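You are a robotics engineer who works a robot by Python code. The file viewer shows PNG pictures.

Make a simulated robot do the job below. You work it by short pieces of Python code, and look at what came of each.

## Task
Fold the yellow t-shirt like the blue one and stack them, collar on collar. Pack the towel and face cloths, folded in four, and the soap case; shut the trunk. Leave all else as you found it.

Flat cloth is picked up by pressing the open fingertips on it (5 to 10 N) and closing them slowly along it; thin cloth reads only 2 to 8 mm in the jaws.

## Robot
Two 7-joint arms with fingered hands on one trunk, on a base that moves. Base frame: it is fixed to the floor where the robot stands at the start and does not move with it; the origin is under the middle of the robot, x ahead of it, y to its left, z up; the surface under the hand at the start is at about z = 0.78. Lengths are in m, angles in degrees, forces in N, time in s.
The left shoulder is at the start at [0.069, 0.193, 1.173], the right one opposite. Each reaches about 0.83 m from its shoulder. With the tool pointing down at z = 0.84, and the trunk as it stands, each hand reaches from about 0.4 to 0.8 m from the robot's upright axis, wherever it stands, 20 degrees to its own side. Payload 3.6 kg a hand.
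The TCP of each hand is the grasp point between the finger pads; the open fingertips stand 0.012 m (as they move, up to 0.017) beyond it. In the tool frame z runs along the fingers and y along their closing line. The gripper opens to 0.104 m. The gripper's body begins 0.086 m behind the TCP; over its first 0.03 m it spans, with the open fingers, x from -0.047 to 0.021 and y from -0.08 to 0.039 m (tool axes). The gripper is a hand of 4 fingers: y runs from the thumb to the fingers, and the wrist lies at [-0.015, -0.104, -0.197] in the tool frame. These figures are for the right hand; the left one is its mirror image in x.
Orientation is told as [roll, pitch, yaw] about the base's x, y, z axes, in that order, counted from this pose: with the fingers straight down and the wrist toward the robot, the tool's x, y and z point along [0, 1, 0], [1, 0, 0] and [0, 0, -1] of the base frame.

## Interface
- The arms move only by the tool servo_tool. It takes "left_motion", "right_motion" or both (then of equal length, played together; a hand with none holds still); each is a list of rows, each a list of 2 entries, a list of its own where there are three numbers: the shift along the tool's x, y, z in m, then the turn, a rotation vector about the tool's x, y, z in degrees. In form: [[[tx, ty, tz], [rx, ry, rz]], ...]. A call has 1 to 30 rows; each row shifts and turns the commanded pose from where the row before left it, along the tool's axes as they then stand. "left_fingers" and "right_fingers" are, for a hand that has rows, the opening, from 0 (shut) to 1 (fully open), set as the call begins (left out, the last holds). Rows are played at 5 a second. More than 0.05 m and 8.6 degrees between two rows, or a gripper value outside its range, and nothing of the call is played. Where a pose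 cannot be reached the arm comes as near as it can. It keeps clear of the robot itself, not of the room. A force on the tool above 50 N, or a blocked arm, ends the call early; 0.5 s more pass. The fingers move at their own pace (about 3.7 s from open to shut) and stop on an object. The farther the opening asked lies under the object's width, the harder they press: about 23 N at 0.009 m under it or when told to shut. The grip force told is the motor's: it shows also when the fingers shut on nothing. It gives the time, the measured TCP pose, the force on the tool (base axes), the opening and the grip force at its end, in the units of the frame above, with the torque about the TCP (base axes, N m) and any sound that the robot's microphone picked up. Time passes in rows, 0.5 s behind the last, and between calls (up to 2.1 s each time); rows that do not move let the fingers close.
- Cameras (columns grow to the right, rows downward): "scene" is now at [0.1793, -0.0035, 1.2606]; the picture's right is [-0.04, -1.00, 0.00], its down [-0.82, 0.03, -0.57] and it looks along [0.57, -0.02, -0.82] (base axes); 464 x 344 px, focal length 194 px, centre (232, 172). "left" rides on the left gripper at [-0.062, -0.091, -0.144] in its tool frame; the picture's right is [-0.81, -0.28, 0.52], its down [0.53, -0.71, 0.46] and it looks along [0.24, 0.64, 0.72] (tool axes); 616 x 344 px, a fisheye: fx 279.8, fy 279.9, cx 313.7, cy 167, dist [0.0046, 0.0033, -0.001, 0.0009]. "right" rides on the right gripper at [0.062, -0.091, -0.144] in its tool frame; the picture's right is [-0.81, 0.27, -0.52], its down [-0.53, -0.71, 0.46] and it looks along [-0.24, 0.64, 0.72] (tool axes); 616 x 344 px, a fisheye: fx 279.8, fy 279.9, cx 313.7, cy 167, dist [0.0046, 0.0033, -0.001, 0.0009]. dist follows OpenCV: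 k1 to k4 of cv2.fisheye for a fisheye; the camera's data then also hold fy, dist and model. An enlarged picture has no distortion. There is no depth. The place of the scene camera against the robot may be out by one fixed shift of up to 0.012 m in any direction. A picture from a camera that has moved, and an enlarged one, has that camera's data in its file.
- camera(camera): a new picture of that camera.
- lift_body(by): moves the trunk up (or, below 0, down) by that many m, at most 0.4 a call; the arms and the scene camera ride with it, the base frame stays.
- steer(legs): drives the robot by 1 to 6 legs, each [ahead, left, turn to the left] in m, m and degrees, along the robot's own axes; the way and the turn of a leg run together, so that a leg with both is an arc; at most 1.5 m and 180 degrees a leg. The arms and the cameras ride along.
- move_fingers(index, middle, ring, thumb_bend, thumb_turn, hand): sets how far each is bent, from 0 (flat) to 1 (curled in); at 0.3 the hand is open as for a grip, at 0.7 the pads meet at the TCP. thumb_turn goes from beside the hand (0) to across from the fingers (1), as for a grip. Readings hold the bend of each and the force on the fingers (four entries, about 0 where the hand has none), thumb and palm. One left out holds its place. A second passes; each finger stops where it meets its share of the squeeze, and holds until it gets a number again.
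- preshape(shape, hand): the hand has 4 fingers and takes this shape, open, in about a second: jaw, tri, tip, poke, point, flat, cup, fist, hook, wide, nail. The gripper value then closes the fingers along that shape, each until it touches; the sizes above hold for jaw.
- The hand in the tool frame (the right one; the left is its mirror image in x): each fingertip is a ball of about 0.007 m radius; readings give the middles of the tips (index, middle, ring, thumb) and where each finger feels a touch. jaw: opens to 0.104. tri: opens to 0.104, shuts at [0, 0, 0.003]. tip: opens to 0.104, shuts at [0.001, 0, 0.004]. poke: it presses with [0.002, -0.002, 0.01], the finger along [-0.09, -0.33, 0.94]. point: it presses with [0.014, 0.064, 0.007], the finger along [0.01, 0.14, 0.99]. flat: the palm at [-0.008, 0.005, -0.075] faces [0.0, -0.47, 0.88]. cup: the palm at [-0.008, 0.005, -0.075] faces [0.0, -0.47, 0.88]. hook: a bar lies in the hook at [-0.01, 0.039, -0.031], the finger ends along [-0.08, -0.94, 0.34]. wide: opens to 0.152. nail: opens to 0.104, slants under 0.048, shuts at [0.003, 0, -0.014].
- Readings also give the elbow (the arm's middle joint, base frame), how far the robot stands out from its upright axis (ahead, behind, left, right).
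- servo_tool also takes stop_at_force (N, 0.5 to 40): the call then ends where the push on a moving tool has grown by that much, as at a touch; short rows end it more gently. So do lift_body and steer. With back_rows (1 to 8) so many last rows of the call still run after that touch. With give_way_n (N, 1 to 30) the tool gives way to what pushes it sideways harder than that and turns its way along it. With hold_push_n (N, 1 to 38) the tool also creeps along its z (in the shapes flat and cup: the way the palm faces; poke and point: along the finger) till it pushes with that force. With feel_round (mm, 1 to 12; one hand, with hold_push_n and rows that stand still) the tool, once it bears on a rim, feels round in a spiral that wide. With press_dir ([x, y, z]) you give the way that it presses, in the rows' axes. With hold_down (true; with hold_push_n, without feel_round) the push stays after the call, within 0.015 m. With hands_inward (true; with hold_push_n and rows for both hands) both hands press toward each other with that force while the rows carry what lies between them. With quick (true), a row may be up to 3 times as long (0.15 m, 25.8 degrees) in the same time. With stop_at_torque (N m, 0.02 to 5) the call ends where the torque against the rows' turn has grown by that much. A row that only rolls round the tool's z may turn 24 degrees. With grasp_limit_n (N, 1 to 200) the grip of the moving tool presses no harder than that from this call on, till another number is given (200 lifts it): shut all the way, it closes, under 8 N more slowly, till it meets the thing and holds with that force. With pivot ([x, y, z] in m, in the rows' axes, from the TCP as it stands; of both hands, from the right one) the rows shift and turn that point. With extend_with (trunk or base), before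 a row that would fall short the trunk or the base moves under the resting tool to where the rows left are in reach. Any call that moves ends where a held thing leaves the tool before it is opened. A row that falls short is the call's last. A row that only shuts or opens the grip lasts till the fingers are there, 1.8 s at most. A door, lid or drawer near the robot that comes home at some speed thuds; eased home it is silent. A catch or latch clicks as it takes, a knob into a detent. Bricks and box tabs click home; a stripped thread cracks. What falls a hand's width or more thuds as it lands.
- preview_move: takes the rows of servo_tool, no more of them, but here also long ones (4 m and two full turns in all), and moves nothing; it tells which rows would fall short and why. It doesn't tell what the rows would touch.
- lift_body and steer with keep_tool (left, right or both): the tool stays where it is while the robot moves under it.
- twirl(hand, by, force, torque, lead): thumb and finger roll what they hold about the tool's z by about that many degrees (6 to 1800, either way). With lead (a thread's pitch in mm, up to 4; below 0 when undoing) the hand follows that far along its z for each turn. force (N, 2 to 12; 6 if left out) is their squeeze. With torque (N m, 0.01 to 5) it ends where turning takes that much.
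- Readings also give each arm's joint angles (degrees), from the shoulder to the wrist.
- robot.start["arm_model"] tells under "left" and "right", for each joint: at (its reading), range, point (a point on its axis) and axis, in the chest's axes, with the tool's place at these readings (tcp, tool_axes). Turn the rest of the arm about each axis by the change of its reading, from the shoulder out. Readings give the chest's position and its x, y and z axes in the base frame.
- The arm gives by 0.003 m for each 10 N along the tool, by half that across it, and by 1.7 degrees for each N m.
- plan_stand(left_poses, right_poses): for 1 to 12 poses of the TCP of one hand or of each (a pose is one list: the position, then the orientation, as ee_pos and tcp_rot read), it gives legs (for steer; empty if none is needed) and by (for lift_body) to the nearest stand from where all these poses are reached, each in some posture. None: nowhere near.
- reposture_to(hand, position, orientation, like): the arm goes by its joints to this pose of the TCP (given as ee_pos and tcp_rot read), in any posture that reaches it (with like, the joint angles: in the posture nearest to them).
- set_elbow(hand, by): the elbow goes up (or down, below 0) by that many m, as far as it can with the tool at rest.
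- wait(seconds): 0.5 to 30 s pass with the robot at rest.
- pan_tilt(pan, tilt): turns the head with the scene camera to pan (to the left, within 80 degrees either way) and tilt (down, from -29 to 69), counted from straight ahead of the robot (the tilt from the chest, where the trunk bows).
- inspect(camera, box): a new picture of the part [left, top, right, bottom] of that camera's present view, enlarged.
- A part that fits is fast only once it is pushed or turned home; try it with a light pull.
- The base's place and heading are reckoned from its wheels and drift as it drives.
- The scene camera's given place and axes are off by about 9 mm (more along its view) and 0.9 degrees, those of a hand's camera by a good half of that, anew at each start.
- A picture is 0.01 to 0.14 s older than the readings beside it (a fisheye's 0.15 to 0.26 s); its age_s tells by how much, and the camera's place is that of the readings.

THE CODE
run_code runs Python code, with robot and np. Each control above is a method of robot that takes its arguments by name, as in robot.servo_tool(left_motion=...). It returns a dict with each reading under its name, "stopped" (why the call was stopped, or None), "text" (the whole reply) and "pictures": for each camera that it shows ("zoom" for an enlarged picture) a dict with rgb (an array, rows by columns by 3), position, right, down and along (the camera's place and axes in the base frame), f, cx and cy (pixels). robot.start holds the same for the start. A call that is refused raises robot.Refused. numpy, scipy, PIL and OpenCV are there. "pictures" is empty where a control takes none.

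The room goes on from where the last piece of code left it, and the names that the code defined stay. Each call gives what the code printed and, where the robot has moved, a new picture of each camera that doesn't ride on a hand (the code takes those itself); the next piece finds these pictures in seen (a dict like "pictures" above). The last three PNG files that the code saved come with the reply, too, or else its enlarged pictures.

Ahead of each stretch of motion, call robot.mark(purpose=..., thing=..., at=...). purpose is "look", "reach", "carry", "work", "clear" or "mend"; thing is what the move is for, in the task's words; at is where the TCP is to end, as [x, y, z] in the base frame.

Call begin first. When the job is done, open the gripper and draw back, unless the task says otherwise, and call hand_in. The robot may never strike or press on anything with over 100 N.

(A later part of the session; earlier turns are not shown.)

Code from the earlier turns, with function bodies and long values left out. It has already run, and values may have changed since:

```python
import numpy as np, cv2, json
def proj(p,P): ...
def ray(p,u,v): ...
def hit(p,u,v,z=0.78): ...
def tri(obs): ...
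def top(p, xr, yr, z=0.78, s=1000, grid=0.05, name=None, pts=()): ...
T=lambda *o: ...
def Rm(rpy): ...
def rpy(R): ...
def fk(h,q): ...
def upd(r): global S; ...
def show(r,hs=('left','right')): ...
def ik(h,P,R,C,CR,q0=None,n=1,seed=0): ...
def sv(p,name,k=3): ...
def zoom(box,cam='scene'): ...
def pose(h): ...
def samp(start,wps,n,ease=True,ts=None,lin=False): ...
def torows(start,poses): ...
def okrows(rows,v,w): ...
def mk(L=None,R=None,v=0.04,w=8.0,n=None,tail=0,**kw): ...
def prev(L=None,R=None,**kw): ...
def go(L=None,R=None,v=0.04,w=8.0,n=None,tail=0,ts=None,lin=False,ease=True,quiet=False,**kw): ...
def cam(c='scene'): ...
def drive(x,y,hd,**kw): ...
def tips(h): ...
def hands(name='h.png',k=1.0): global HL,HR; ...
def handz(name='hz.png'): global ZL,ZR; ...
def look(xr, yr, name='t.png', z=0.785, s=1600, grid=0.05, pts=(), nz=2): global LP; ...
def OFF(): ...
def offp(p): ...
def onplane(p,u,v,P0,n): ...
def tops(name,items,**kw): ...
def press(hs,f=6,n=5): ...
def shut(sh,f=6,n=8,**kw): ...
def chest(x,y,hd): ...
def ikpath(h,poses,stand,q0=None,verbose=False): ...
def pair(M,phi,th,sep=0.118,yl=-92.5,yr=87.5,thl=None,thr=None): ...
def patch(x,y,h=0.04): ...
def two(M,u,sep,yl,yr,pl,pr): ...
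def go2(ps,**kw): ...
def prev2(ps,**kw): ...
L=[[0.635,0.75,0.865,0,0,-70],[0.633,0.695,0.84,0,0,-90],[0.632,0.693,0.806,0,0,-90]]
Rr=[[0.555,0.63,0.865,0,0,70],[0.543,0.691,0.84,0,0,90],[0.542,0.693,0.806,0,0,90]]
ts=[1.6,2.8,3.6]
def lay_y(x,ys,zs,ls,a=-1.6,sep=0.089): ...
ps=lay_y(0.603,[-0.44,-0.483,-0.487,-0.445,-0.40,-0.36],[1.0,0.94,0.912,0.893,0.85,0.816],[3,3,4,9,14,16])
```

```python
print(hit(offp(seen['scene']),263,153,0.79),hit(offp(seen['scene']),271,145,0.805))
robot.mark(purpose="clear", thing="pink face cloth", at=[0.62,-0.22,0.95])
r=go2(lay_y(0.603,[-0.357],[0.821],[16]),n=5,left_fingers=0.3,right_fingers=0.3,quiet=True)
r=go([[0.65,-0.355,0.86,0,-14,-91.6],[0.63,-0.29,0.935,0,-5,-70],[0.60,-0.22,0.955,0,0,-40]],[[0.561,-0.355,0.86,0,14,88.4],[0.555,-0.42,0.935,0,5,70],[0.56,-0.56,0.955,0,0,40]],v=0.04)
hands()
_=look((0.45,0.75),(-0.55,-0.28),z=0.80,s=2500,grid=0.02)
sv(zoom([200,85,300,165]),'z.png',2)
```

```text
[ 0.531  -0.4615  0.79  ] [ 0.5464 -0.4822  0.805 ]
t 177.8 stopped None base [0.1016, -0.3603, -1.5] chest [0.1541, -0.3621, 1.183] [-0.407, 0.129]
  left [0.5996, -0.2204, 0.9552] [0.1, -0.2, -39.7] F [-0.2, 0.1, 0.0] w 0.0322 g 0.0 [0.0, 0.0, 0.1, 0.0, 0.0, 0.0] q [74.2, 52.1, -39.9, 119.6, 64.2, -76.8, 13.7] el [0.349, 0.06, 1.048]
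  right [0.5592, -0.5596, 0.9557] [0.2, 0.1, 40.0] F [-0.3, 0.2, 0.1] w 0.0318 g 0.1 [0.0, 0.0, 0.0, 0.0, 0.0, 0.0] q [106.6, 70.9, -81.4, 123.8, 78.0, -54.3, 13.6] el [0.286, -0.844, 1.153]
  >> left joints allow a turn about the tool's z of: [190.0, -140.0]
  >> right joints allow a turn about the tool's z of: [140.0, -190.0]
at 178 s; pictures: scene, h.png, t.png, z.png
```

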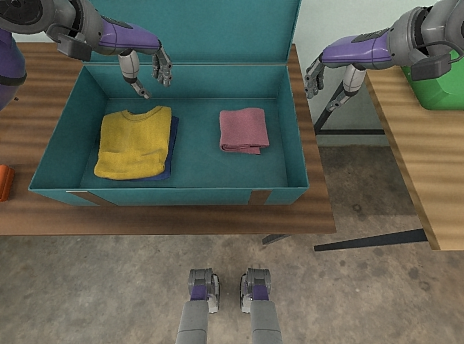

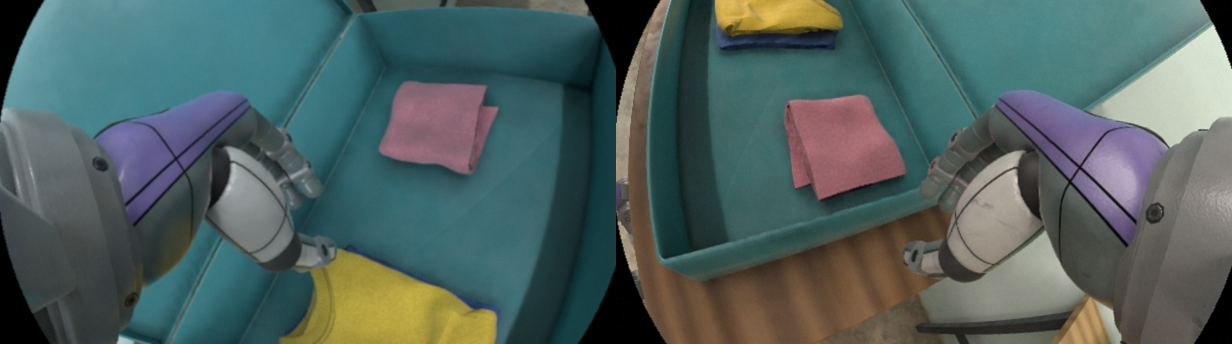

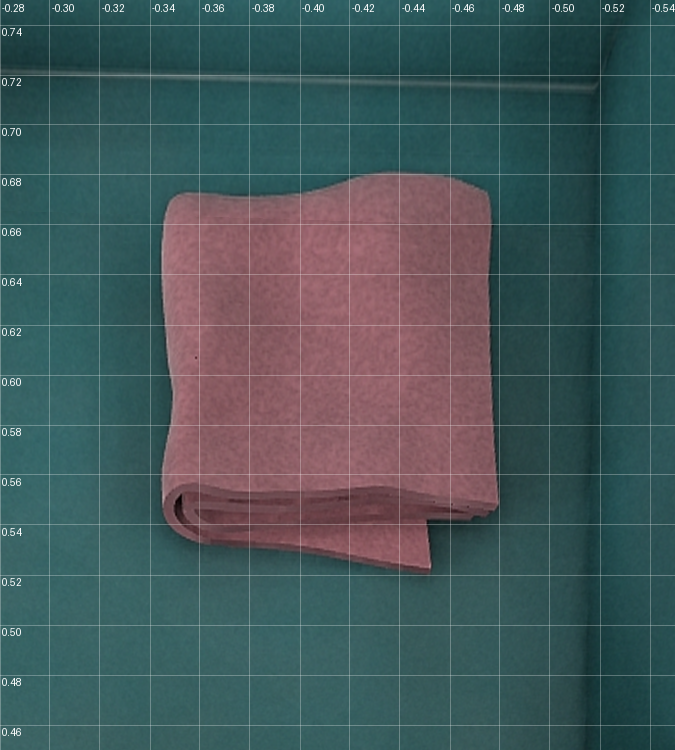

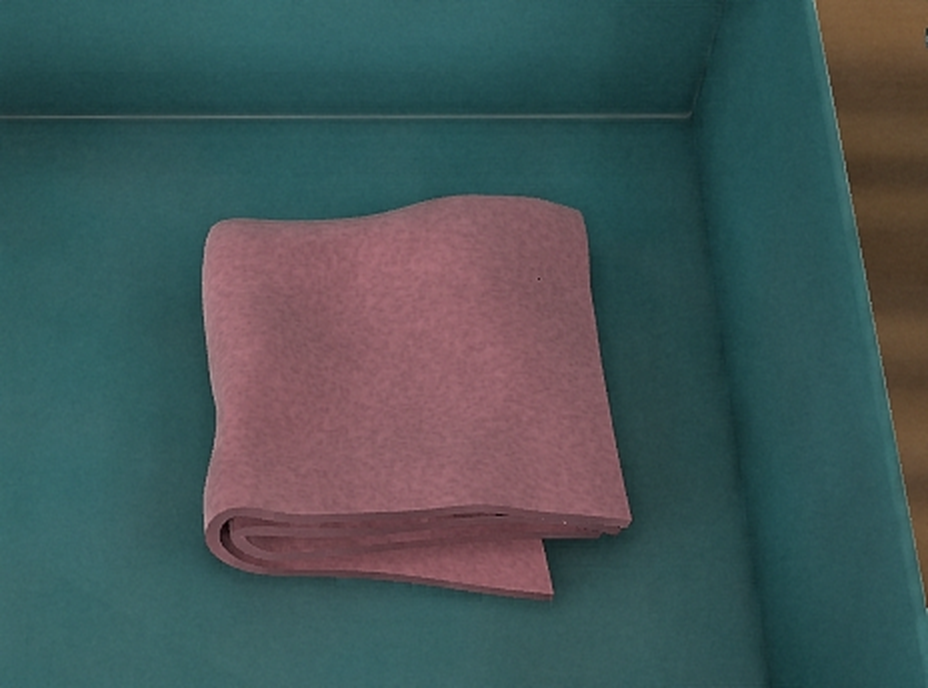

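```python
robot.mark(purpose="reach", thing="purple face cloth", at=[0.70,0.78,0.955])
r=drive(0.195,0.655,-4)
_=look((0.36,1.05),(0.5,1.2),z=0.785,s=1500,grid=0.05)
p=offp(cam()); print('wall',[hit(p,u,v,0) for u,v in [(120,290),(110,340)]])
```

```text
t 186.9 stopped None base [0.1977, 0.6363, -4.2] chest [0.251, 0.6335, 1.183] [-0.407, 0.129]
  left [0.7023, 0.756, 0.9553] [0.1, -0.1, -42.3] F [-0.1, 0.0, -0.1] w 0.0322 g 0.0 [0.0, 0.0, 0.0, 0.1, 0.1, 0.0] q [74.2, 52.1, -39.9, 119.6, 64.3, -76.9, 13.6] el [0.464, 1.046, 1.048]
  right [0.6473, 0.4186, 0.9556] [0.1, 0.2, 37.6] F [-0.4, 0.0, 0.1] w 0.0318 g 0.0 [0.0, 0.0, 0.0, 0.1, 0.1, 0.1] q [106.6, 70.9, -81.4, 123.8, 78.0, -54.4, 13.6] el [0.362, 0.146, 1.153]
wall [array([ 0.2525,  1.2533, -0.    ]), array([0.0336, 1.2688, 0.    ])]
at 187 s; pictures: scene, t.png
```

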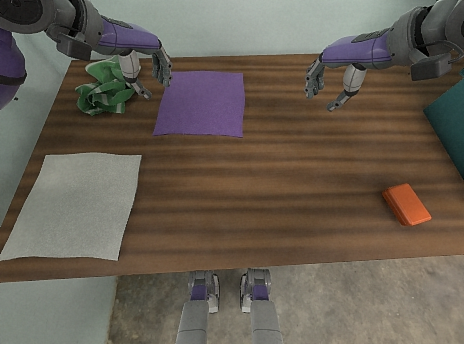

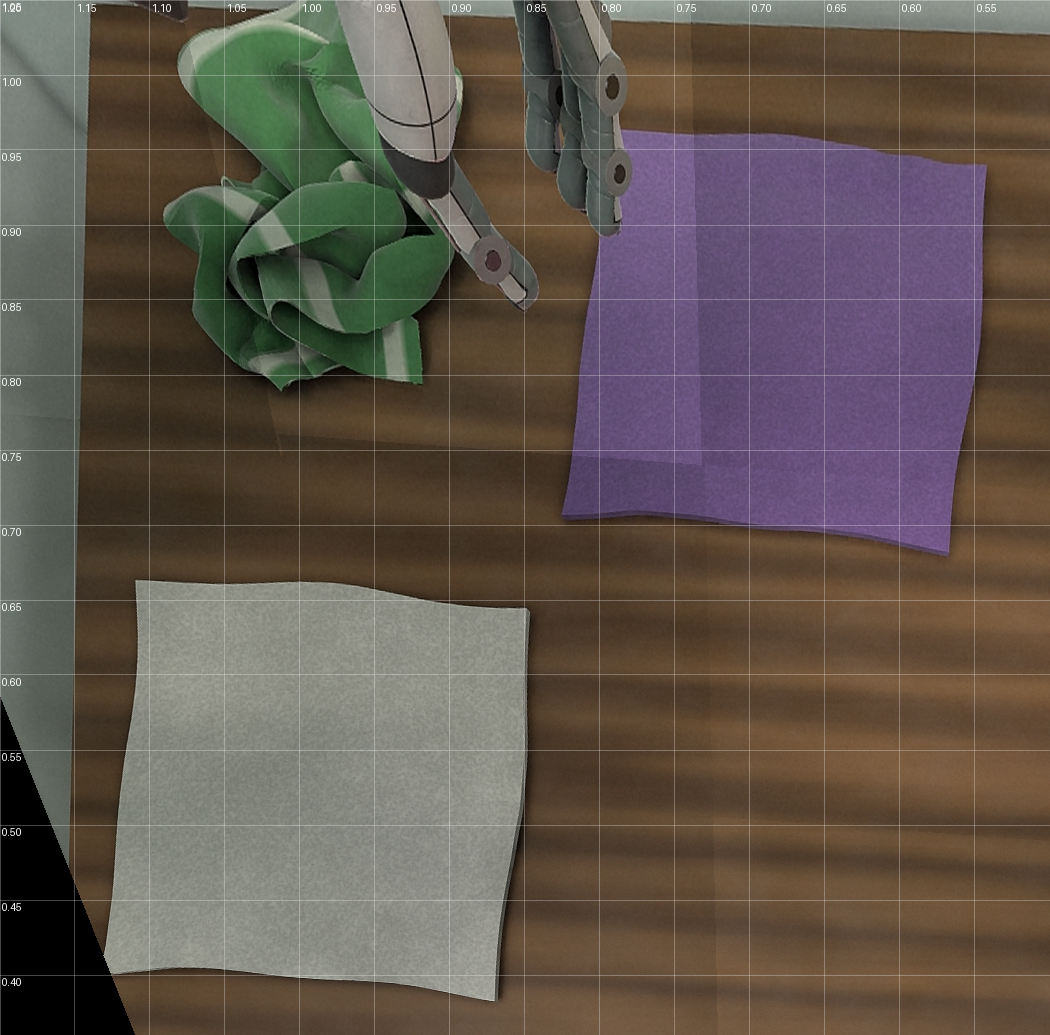

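```python
ps=[two([0.80,0.665,0.885],84.7,0.225,-12,2,0,0),two([0.826,0.679,0.83],84.7,0.20,-5.3,-5.3,0,0)]
prev2(ps,v=0.035)
robot.mark(purpose="reach", thing="purple face cloth", at=ps[-1][0][:3])
r=go2(ps,v=0.035,left_fingers=0.36,right_fingers=0.36)
hands()
tops('t2.png',[(HL,(0.66,1.0),(0.52,0.85),dict(pts=tips('left'))),(HR,(0.66,1.0),(0.52,0.85),dict(pts=tips('right')))],s=2000,grid=0.02,z=0.786)
```

```text
10 rows: every row is in reach
left fingertips at the last pose, as now bent (base frame): [[0.858, 0.77, 0.826], [0.859, 0.787, 0.826], [0.861, 0.804, 0.83], [0.812, 0.78, 0.827]]
right fingertips at the last pose, as now bent (base frame): [[0.84, 0.583, 0.826], [0.838, 0.566, 0.826], [0.837, 0.55, 0.83], [0.793, 0.581, 0.827]]
t 189.3 stopped None base [0.1977, 0.6362, -4.2] chest [0.2507, 0.6331, 1.1829] [-0.407, 0.129]
  left [0.835, 0.7785, 0.8296] [-0.1, 0.0, -5.3] F [-0.3, 0.1, 0.2] w 0.0367 g 0.0 [0.1, 0.1, 0.0, 0.0, 0.0, 0.0] q [72.1, 34.3, -46.1, 87.5, 31.5, -69.1, 36.3] el [0.496, 0.968, 0.995]
  right [0.8168, 0.5789, 0.8296] [0.0, -0.1, -5.2] F [-0.3, 0.2, 0.5] w 0.0371 g 0.0 [0.1, 0.0, 0.0, 0.0, 0.1, 0.1] q [97.7, 18.6, -87.4, 79.8, 36.7, -68.4, 72.1] el [0.536, 0.348, 1.071]
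  >> left joints allow a turn about the tool's z of: [90.0, -80.0]
  >> right joints allow a turn about the tool's z of: [70.0, -90.0]
at 189 s; pictures: scene, h.png, t2.png
```

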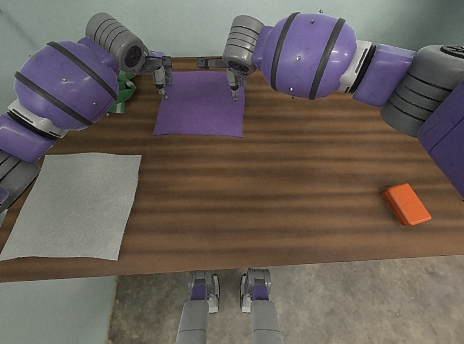

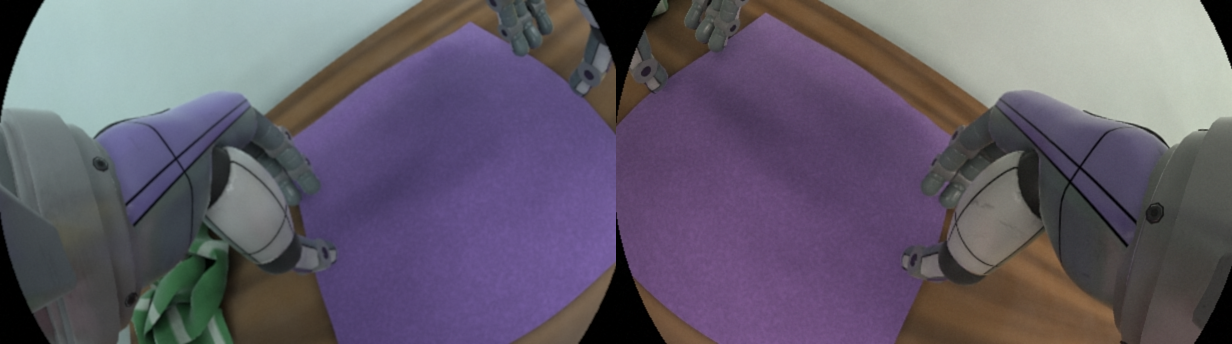

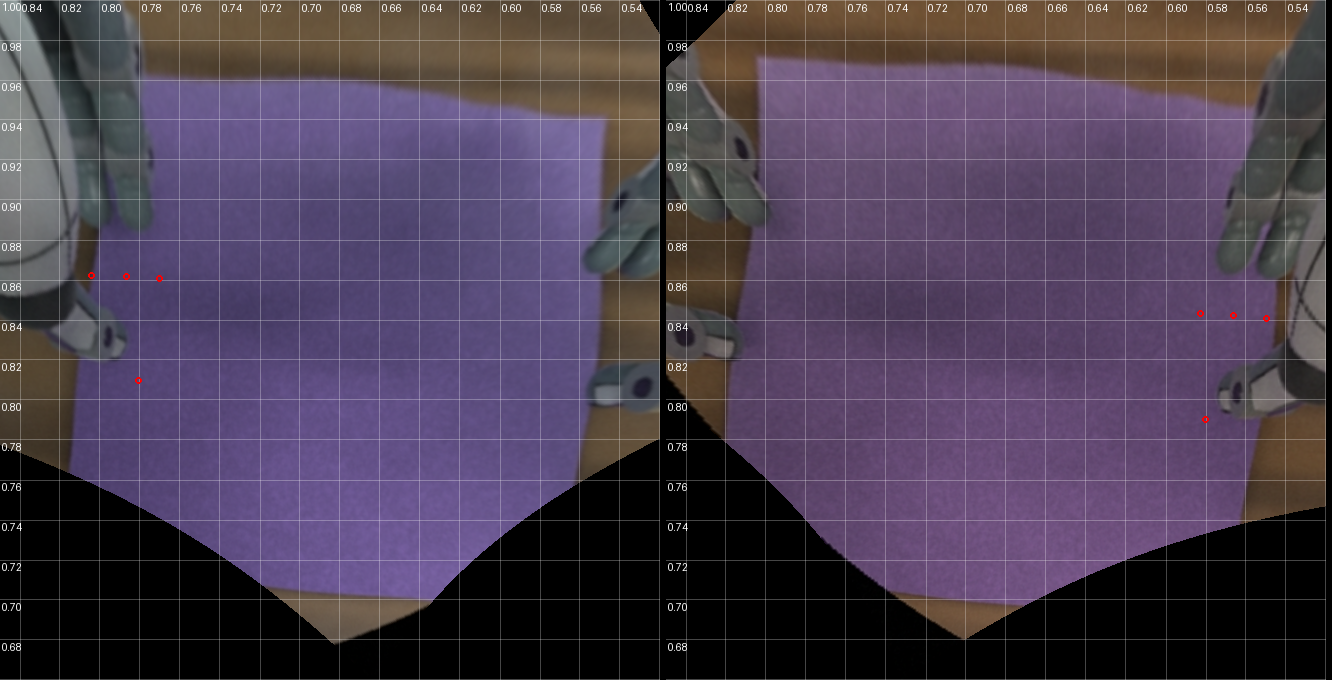

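```python
robot.mark(purpose="reach", thing="purple face cloth", at=[0.838,0.779,0.794])
r=go2([two([0.829,0.679,0.802],84.7,0.20,-5.3,-5.3,0,0)],v=0.012,quiet=True)
r=press(['left','right'],f=6,n=5)
robot.mark(purpose="work", thing="purple face cloth, fold in half", at=[0.67,0.775,0.806])
r=shut(dict(left=0.0,right=0.0),f=6,n=9)
r=go2([two([0.828,0.679,0.84],84.7,0.198,-5.3,-5.3,0,0),two([0.82,0.679,0.91],85,0.197,-5,-5,-4,-4),two([0.80,0.68,0.937],85.5,0.197,-4.5,-4.5,-10,-10)],v=0.022)
hands()
sv(zoom([140,30,290,150]),'z.png',2)
```

```text
t 191.9 stopped None base [0.1977, 0.6362, -4.2] chest [0.25, 0.6331, 1.183] [-0.407, 0.129]
  left [0.8384, 0.7783, 0.7945] [-0.1, -0.3, -5.3] F [-0.4, 0.6, 4.7] w 0.0374 g 0.2 [0.1, 0.0, 0.0, 0.0, 0.1, 0.0] q [69.9, 32.5, -46.7, 82.7, 29.2, -63.8, 35.7] el [0.492, 0.959, 0.984]
  right [0.8197, 0.5796, 0.7944] [0.0, -0.3, -5.2] F [-0.4, -0.6, 5.2] w 0.0374 g 0.1 [0.0, 0.1, 0.0, 0.1, 0.0, 0.0] q [94.2, 16.7, -88.0, 74.8, 33.6, -64.2, 72.1] el [0.532, 0.358, 1.052]
  >> left joints allow a turn about the tool's z of: [80.0, -80.0]
  >> right joints allow a turn about the tool's z of: [60.0, -90.0]
t 195.8 stopped None base [0.1977, 0.6362, -4.2] chest [0.2498, 0.6331, 1.1829] [-0.407, 0.129]
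  left [0.8381, 0.7772, 0.7954] [-0.2, -0.2, -5.4] F [-0.2, -0.6, 5.3] w 0.0 g 23.1 [0.0, 0.1, 0.0, 0.0, 0.1, 0.0] q [69.9, 32.4, -46.6, 82.8, 29.3, -63.9, 35.6] el [0.492, 0.959, 0.984]
  right [0.819, 0.5804, 0.7952] [0.2, 0.0, -5.6] F [-0.4, 1.5, 6.3] w 0.0 g 22.8 [0.1, 0.1, 0.1, 0.1, 0.0, 0.0] q [94.2, 16.6, -87.6, 74.7, 33.8, -64.7, 72.3] el [0.532, 0.359, 1.052]
  >> left joints allow a turn about the tool's z of: [80.0, -80.0]
  >> right joints allow a turn about the tool's z of: [60.0, -90.0]
[[[-0.0072, 0.0037, 0.005], [0.0124, 0.0039, 0.0038], [0.0282, 0.0005, -0.0004], [0.0015, -0.0104, 0.0038]], [[0.0074, 0.0048, 0.0049], [-0.0096, 0.0042, 0.0049], [-0.0273, -0.0002, 0.0005], [0.0004, -0.0095, 0.0043]]]
t 198.1 stopped None base [0.1977, 0.6362, -4.2] chest [0.2507, 0.6332, 1.1831] [-0.407, 0.129]
  left [0.8078, 0.7784, 0.9335] [0.3, -9.9, -4.4] F [0.1, -0.6, -0.5] w 0.0 g 23.1 [0.0, 0.1, 0.0, 0.0, 0.1, 0.1] q [71.7, 40.6, -40.5, 109.1, 28.1, -79.2, 43.2] el [0.484, 0.999, 1.01]
  right [0.7925, 0.5814, 0.9337] [0.1, -9.7, -4.5] F [0.0, 1.0, -0.2] w 0.0 g 23.0 [0.0, 0.0, 0.0, 0.1, 0.0, 0.0] q [103.3, 24.9, -83.5, 100.6, 31.9, -81.0, 77.7] el [0.533, 0.315, 1.103]
  >> left joints allow a turn about the tool's z of: [190.0, -60.0]
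  >> right joints allow a turn about the tool's z of: [120.0, -140.0]
at 199 s; pictures: scene, h.png, z.png
```

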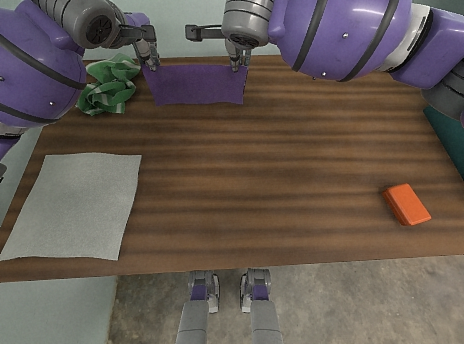

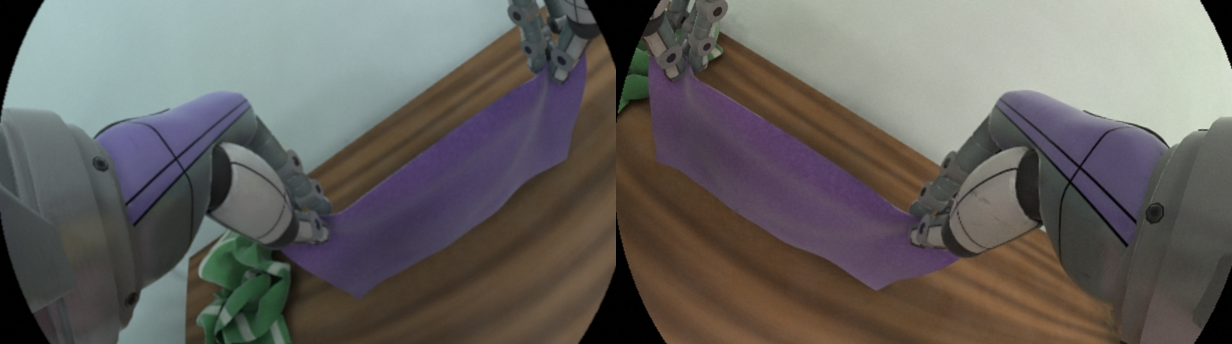

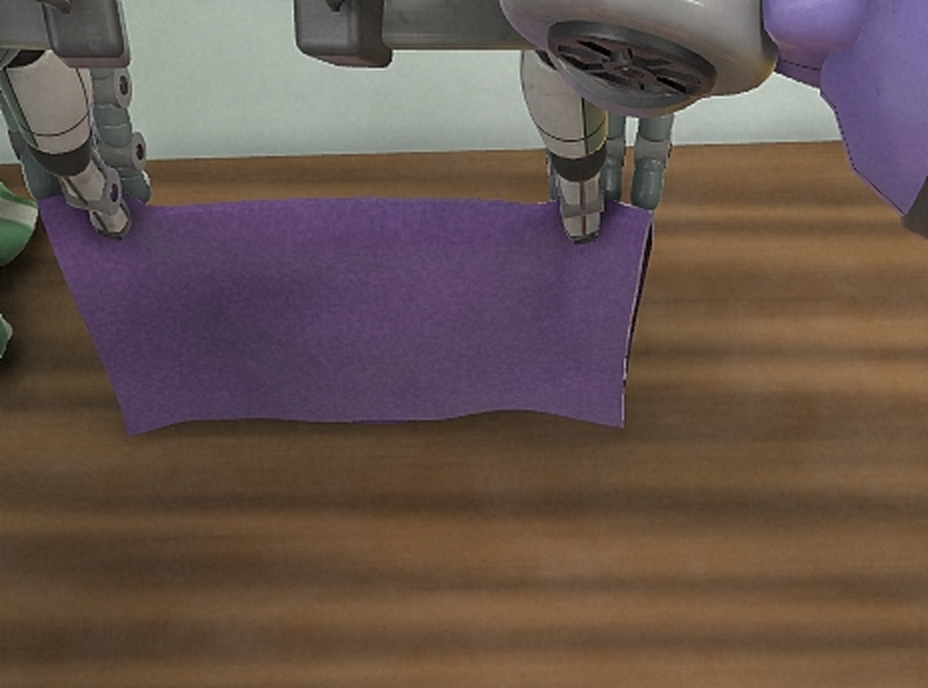

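```python
ps=[two([x,0.66,z],86,0.197,-4,-4,p,p) for x,z,p in [(0.762,0.915,-14),(0.722,0.885,-17),(0.677,0.842,-20),(0.634,0.806,-20)]]
ps[0]=two([0.765,0.666,0.917],86,0.197,-4,-4,-14,-14)
prev2(ps,v=0.018)
r=go2(ps,v=0.02)
robot.mark(purpose="clear", thing="purple face cloth", at=[0.70,0.785,0.875])
r=go2([two([0.630,0.66,0.812],86,0.197,-4,-4,-20,-20)],n=5,left_fingers=0.36,right_fingers=0.36,quiet=True)
r=go2([two([0.630,0.66,0.838],86,0.197,-4,-4,-18,-18),two([0.68,0.66,0.875],78,0.25,-30,22,-3,-3)],v=0.03)
hands()
_=look((0.56,0.84),(0.48,0.84),z=0.79,s=2000,grid=0.02)
tops('t2.png',[(HL,(0.58,0.82),(0.5,0.82)),(HR,(0.58,0.82),(0.5,0.82))],s=2000,grid=0.02,z=0.79)
```

```text
16 rows: every row is in reach
left fingertips at the last pose, as now bent (base frame): [[0.646, 0.752, 0.803], [0.647, 0.771, 0.804], [0.643, 0.787, 0.806], [0.633, 0.761, 0.799]]
right fingertips at the last pose, as now bent (base frame): [[0.635, 0.567, 0.802], [0.633, 0.55, 0.803], [0.627, 0.533, 0.804], [0.621, 0.561, 0.798]]
t 203.4 stopped None base [0.1977, 0.6362, -4.2] chest [0.2508, 0.6332, 1.1831] [-0.407, 0.129]
  left [0.6415, 0.7586, 0.8064] [0.2, -19.8, -4.0] F [0.1, -1.1, 0.4] w 0.0 g 23.2 [0.0, 0.1, 0.1, 0.1, 0.0, 0.1] q [35.3, 49.3, -50.0, 132.7, -16.4, -69.9, 70.0] el [0.346, 1.042, 0.958]
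  right [0.6283, 0.5605, 0.8057] [-0.4, -20.2, -3.9] F [0.1, 1.7, 0.4] w 0.0 g 22.7 [0.0, 0.0, 0.1, 0.0, 0.0, 0.0] q [82.9, 33.8, -103.9, 126.3, -9.6, -93.7, 100.7] el [0.465, 0.274, 1.011]
  >> left joints allow a turn about the tool's z of: [300.0, -80.0]
  >> right joints allow a turn about the tool's z of: [90.0, -100.0]
t 206.6 stopped None base [0.1977, 0.6362, -4.2] chest [0.2509, 0.6332, 1.1822] [-0.407, 0.129]
  left [0.7057, 0.7818, 0.8756] [-0.2, -3.3, -30.3] F [-0.4, -0.1, 0.0] w 0.0381 g 0.1 [0.1, 0.0, 0.2, 0.1, 0.0, 0.0] q [63.6, 58.3, -45.7, 120.4, 48.6, -61.4, 26.7] el [0.423, 1.069, 1.038]
  right [0.6542, 0.5382, 0.8748] [-0.1, -2.7, 22.2] F [-0.2, 0.2, 0.0] w 0.0374 g 0.0 [0.0, 0.0, 0.1, 0.0, 0.0, 0.0] q [101.0, 48.2, -93.4, 127.0, 36.1, -63.1, 64.2] el [0.458, 0.211, 1.105]
  >> left joints allow a turn about the tool's z of: [200.0, -70.0]
  >> right joints allow a turn about the tool's z of: [110.0, -220.0]
at 207 s; pictures: scene, h.png, t.png, t2.png
```

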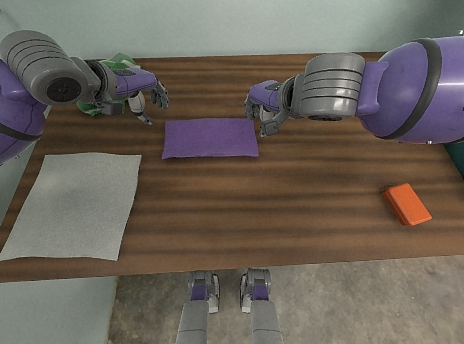

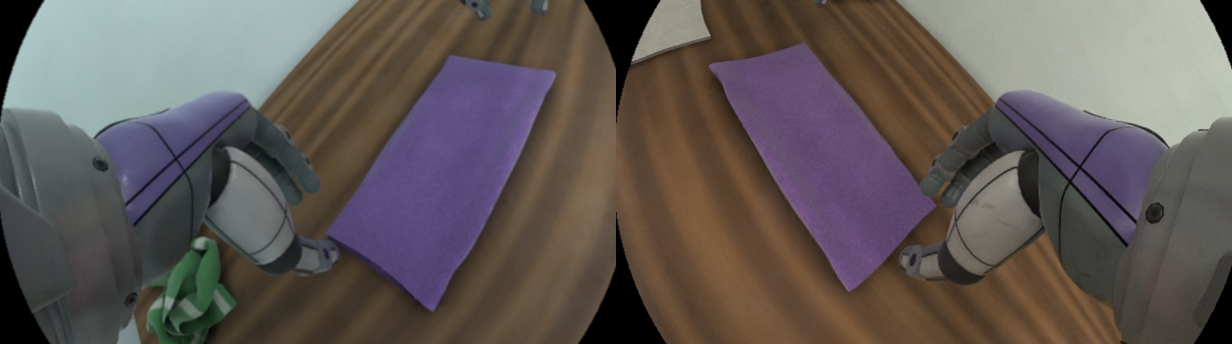

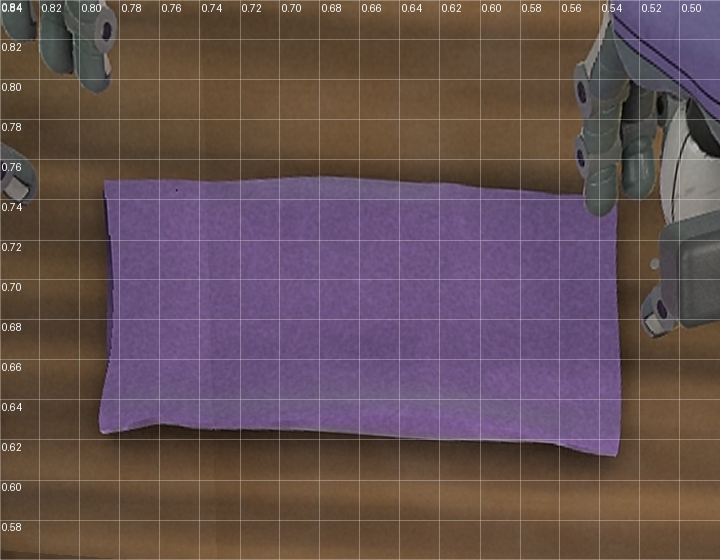

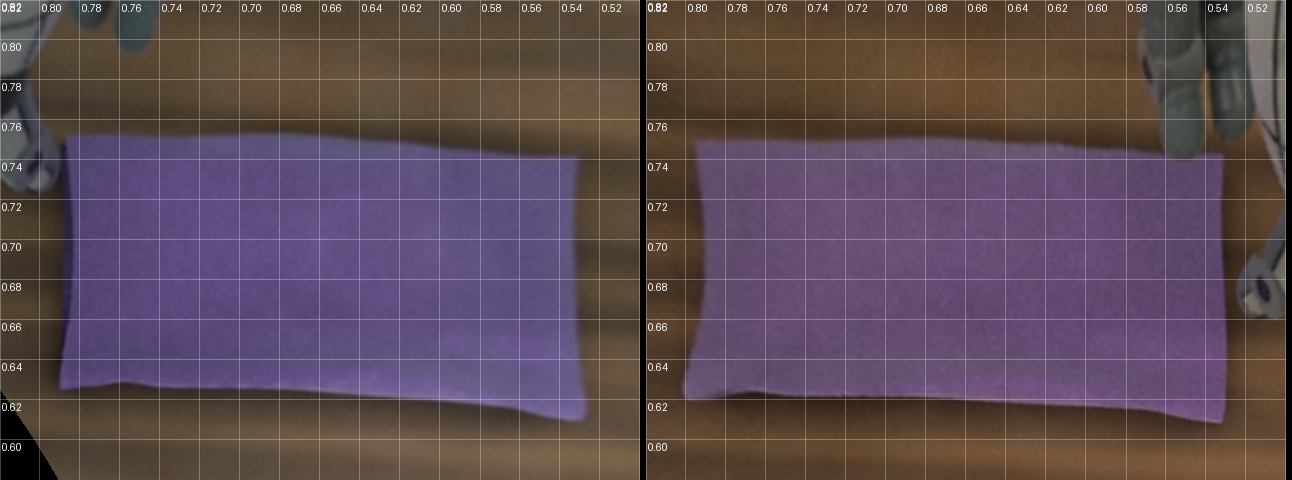

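```python
L=[[0.73,0.715,0.865,0,0,-72],[0.731,0.657,0.84,0,0,-91.5],[0.731,0.655,0.805,0,0,-91.5]]
Rr=[[0.645,0.60,0.865,0,0,68],[0.640,0.655,0.84,0,0,88.5],[0.640,0.657,0.805,0,0,88.5]]
ts=[1.6,2.8,3.6]
prev(L,Rr,ts=ts,v=0.03)
robot.mark(purpose="reach", thing="purple face cloth", at=[0.731,0.655,0.797])
r=go(L,Rr,ts=ts,v=0.03,left_fingers=0.41,right_fingers=0.41,quiet=True)
r=press(['left','right'],f=7,n=5)
robot.mark(purpose="work", thing="purple face cloth, fold in four", at=[0.731,0.655,0.87])
r=shut(dict(left=0.0,right=0.0),f=7,n=9)
r=go([[0.730,0.655,0.87,0,0,-91.5]],[[0.641,0.657,0.87,0,0,88.5]],v=0.016)
handz()
sv(zoom([140,70,280,190]),'z.png',2)
```

```text
15 rows: every row is in reach
left fingertips at the last pose, as now bent (base frame): [[0.725, 0.63, 0.8], [0.742, 0.629, 0.8], [0.759, 0.629, 0.804], [0.732, 0.682, 0.801]]
right fingertips at the last pose, as now bent (base frame): [[0.635, 0.684, 0.802], [0.652, 0.683, 0.803], [0.668, 0.684, 0.806], [0.639, 0.63, 0.803]]
t 211.2 stopped None base [0.1977, 0.6362, -4.2] chest [0.2501, 0.6332, 1.183] [-0.407, 0.129]
  left [0.7315, 0.6552, 0.7972] [0.1, -0.1, -91.3] F [-0.8, 1.2, 5.7] w 0.0423 g 0.1 [0.0, 0.0, 0.0, 0.0, 0.1, 0.1] q [77.7, 28.7, -57.2, 77.6, 83.6, -68.2, -54.5] el [0.52, 0.936, 1.002]
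  right [0.6397, 0.6582, 0.7996] [0.0, -0.4, 88.6] F [-0.3, 0.5, 5.6] w 0.0427 g 0.0 [0.0, 0.0, 0.0, 0.1, 0.1, 0.0] q [103.0, 25.9, -103.3, 94.6, 94.2, -37.9, -31.9] el [0.528, 0.309, 1.093]
  >> left joints allow a turn about the tool's z of: [70.0, -80.0]
  >> right joints allow a turn about the tool's z of: [10.0, -80.0]
t 214.7 stopped stopped in row 4 (right hand): the held thing left the tool; the commanded pose is now the measured one base [0.1977, 0.6362, -4.2] chest [0.2504, 0.6331, 1.1828] [-0.407, 0.13]
  left [0.7315, 0.655, 0.7992] [0.0, 0.0, -91.3] F [-0.2, 0.3, 2.1] w 0.0 g 22.8 [0.0, 0.0, 0.0, 0.0, 0.0, 0.0] q [77.9, 28.8, -57.2, 77.9, 83.5, -68.5, -54.1] el [0.52, 0.936, 1.003]
  right [0.6425, 0.659, 0.7987] [-0.4, -0.5, 88.6] F [-0.8, 0.3, 3.3] w 0.0 g 23.4 [0.1, 0.0, 0.0, 0.1, 0.0, 0.0] q [102.7, 25.7, -103.0, 94.2, 94.0, -37.8, -32.1] el [0.528, 0.31, 1.091]
  >> left joints allow a turn about the tool's z of: [70.0, -80.0]
  >> right joints allow a turn about the tool's z of: [10.0, -80.0]
  >> stopped in row 4 (right hand): the held thing left the tool; the commanded pose is now the measured one
[[[-0.0071, 0.0037, 0.0042], [0.0088, 0.0049, 0.004], [0.0286, 0.0006, 0.0006], [-0.0009, -0.014, 0.003]], [[0.0019, 0.0054, 0.0029], [-0.0106, -0.0008, 0.0024], [-0.028, 0.001, 0.0008], [-0.0014, -0.0004, -0.0012]]]
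t 216.5 stopped None base [0.1977, 0.6362, -4.2] chest [0.2506, 0.6331, 1.1838] [-0.407, 0.13]
  left [0.7305, 0.6552, 0.8686] [0.0, 0.0, -91.3] F [0.3, 0.1, -0.4] w 0.0 g 23.4 [0.0, 0.1, 0.0, 0.1, 0.0, 0.0] q [82.6, 30.9, -54.8, 84.8, 85.1, -74.6, -46.8] el [0.53, 0.946, 1.027]
  right [0.6404, 0.6562, 0.8675] [0.2, 0.1, 88.5] F [-0.1, -0.1, 0.2] w 0.0 g 3.1 [0.0, 0.1, 0.0, 0.1, 0.1, 0.1] q [110.0, 28.1, -100.3, 100.6, 96.9, -43.4, -26.8] el [0.531, 0.298, 1.131]
  >> left joints allow a turn about the tool's z of: [120.0, -80.0]
  >> right joints allow a turn about the tool's z of: [140.0, -80.0]
at 216 s; pictures: scene, hz.png, z.png
```

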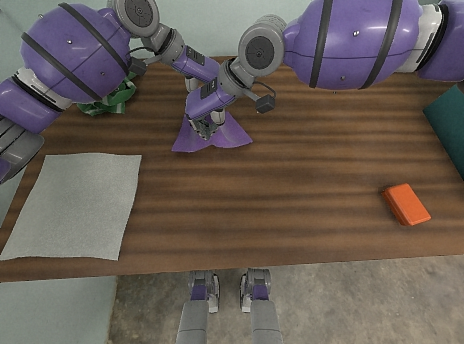

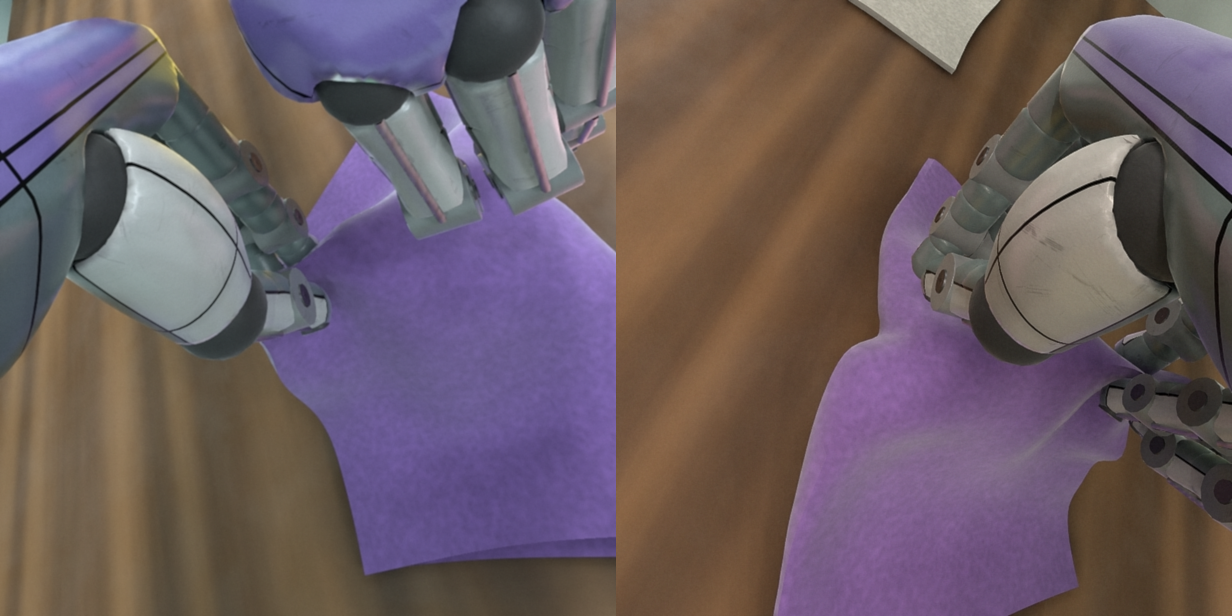

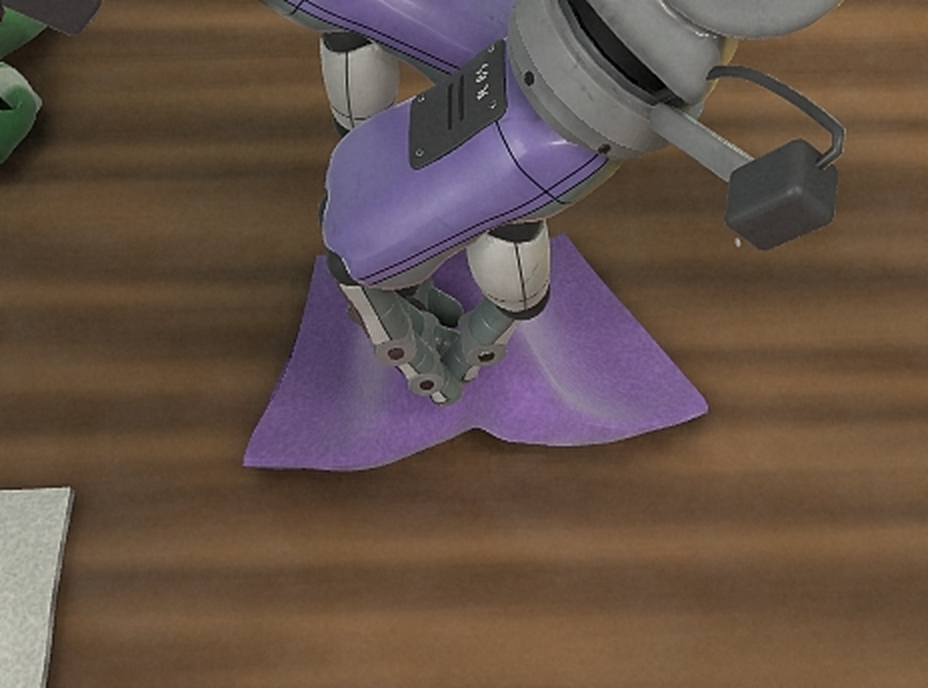

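```python
zq=offp(zoom([140,70,280,190])); print(zq['rgb'].shape)
print('cusp',tri([(zq,475/2,428/2),(ZR,262,338)]))
print('corner L',tri([(zq,245/2,465/2),(ZR,931-616,159)]), hit(zq,245/2,465/2,0.79),hit(zq,707/2,410/2,0.79))
print(tips('left'),tips('right'))
hands(k=1.2)
```

```text
(344, 464, 3)
cusp (array([0.6477, 0.6528, 0.8073]), [np.float64(0.001550693985780537), np.float64(0.0015506939857806274)])
corner L (array([0.6455, 0.7641, 0.7927]), [np.float64(0.0004245573192387065), np.float64(0.00042455731923860825)]) [0.6476 0.7652 0.79  ] [0.6621 0.5418 0.79  ]
[[0.7233 0.6517 0.8644]
 [0.7392 0.6501 0.8646]
 [0.7591 0.654  0.868 ]
 [0.7299 0.6692 0.8656]] [[0.6338 0.6612 0.8628]
 [0.6508 0.6558 0.8646]
 [0.6676 0.66   0.8669]
 [0.6399 0.6559 0.8674]]
at 216 s; pictures: h.png
```

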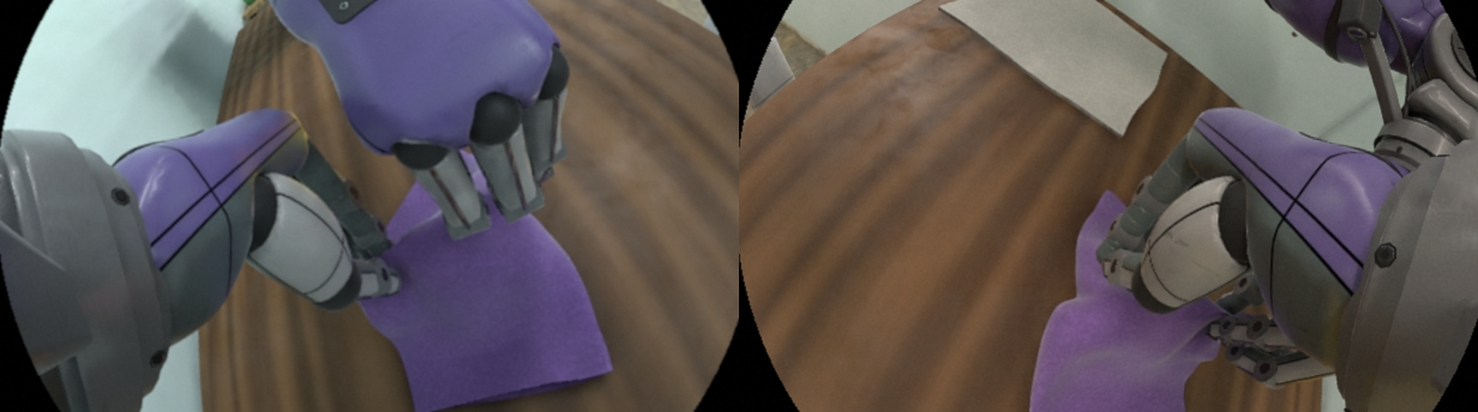

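```python
robot.mark(purpose="mend", thing="purple face cloth", at=[0.67,0.654,0.798])
r=go([[0.74,0.655,0.855,0,0,-91.5],[0.758,0.655,0.815,0,0,-91.5]],[[0.655,0.655,0.865,0,0,88.5],[0.67,0.654,0.838,0,0,88.5]],n=9,ts=[1,2],right_fingers=0.54)
handz()
sv(zoom([140,70,280,190]),'z.png',2)
hands()
tops('t2.png',[(HL,(0.58,0.82),(0.5,0.82),dict(pts=list(tips('right')))),(HR,(0.58,0.82),(0.5,0.82),dict(pts=list(tips('right'))))],s=2000,grid=0.02,z=0.795)
```

```text
t 218.9 stopped None base [0.1977, 0.6362, -4.2] chest [0.2505, 0.6332, 1.1838] [-0.407, 0.13]
  left [0.7577, 0.6549, 0.8154] [0.0, 0.0, -91.8] F [0.1, 0.3, 0.6] w 0.0 g 23.0 [0.1, 0.0, 0.0, 0.1, 0.1, 0.0] q [81.2, 25.3, -55.4, 70.4, 84.7, -71.8, -58.0] el [0.534, 0.918, 1.014]
  right [0.6702, 0.6544, 0.8383] [0.2, 0.0, 88.5] F [-0.3, 0.1, 0.1] w 0.056 g 0.1 [0.0, 0.0, 0.1, 0.1, 0.0, 0.1] q [105.3, 25.2, -98.4, 90.5, 100.0, -44.5, -36.1] el [0.533, 0.313, 1.108]
  >> left joints allow a turn about the tool's z of: [50.0, -90.0]
  >> right joints allow a turn about the tool's z of: [130.0, -90.0]
at 219 s; pictures: scene, z.png, h.png, t2.png
```

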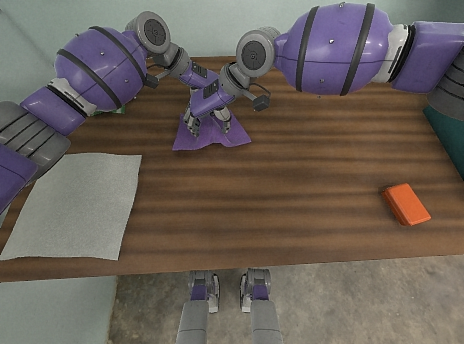

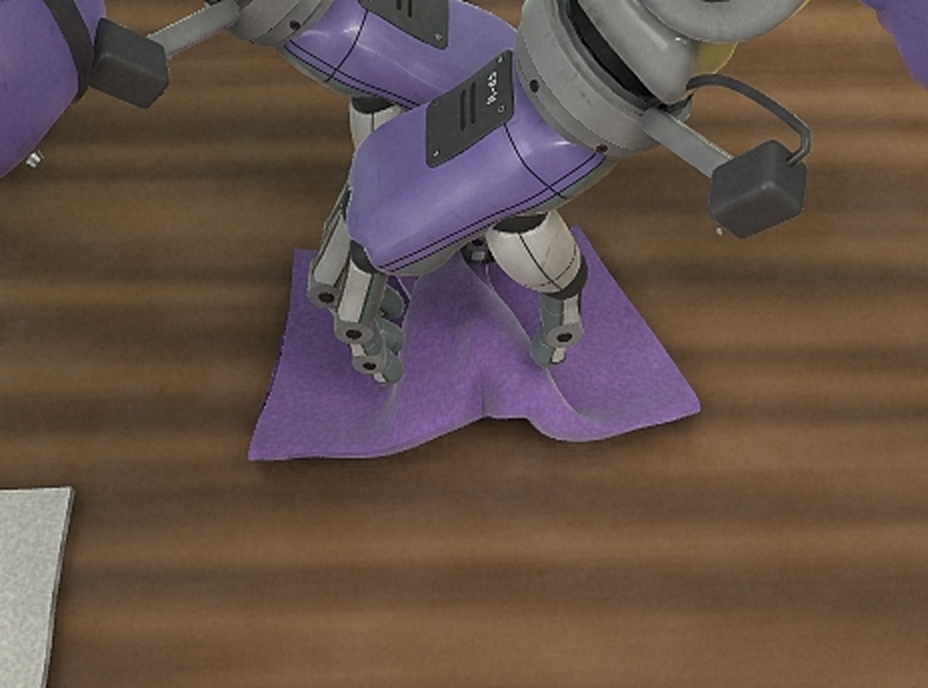

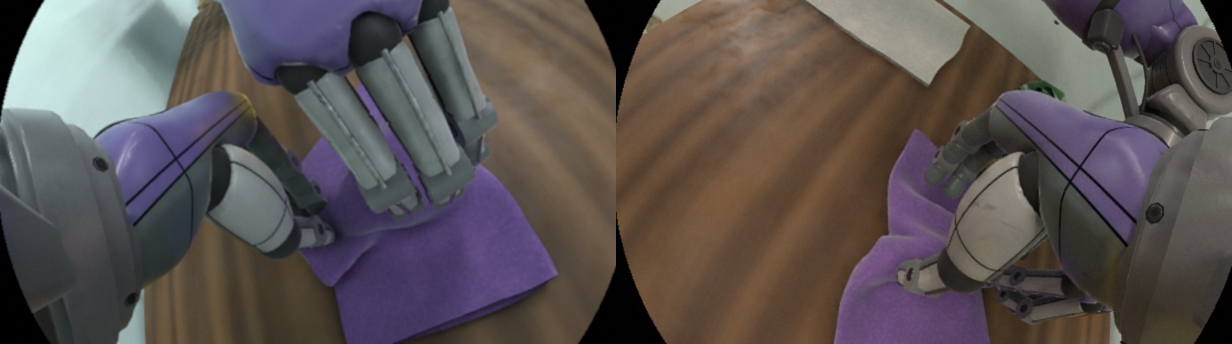

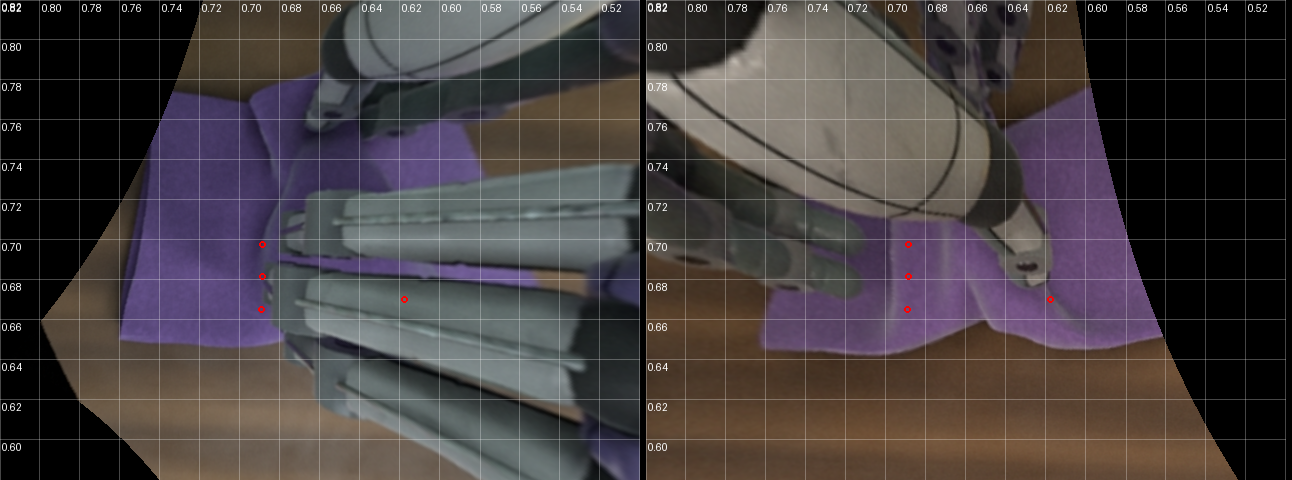

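```python
r=go(None,[[0.673,0.653,0.806,0,0,88.5]],n=4,quiet=True)
r=press(['right'],f=6,n=4)
r=shut(dict(right=0.0),f=6,n=11)
handz()
sv(zoom([140,70,280,190]),'z.png',2)
```

```text
t 221.1 stopped None base [0.1977, 0.6362, -4.2] chest [0.2507, 0.6331, 1.1825] [-0.407, 0.13]
  right [0.6734, 0.653, 0.7989] [-0.4, 0.0, 88.5] F [0.1, -0.4, 3.0] w 0.056 g 0.1 [0.0, 0.1, 0.0, 0.0, 0.0, 0.0] q [101.9, 23.8, -100.1, 86.5, 99.5, -41.3, -40.1] el [0.531, 0.32, 1.087]
  >> right joints allow a turn about the tool's z of: [10.0, -70.0]
t 225.6 stopped None base [0.1977, 0.6362, -4.2] chest [0.2506, 0.6332, 1.1825] [-0.407, 0.13]
  right [0.6745, 0.6545, 0.7989] [-0.6, -0.1, 88.6] F [1.6, 2.1, 6.4] w 0.001 g 22.9 [0.0, 0.1, 0.0, 0.0, 0.0, 0.0] q [101.8, 23.6, -100.0, 86.2, 99.4, -41.3, -40.2] el [0.532, 0.321, 1.0871]
  >> right joints allow a turn about the tool's z of: [10.0, -70.0]
[[[0.008, 0.0069, 0.0049], [-0.0101, 0.0051, 0.005], [-0.0269, 0.0016, 0.001], [-0.0003, -0.0152, 0.0031]]]
at 226 s; pictures: scene, hz.png, z.png
```

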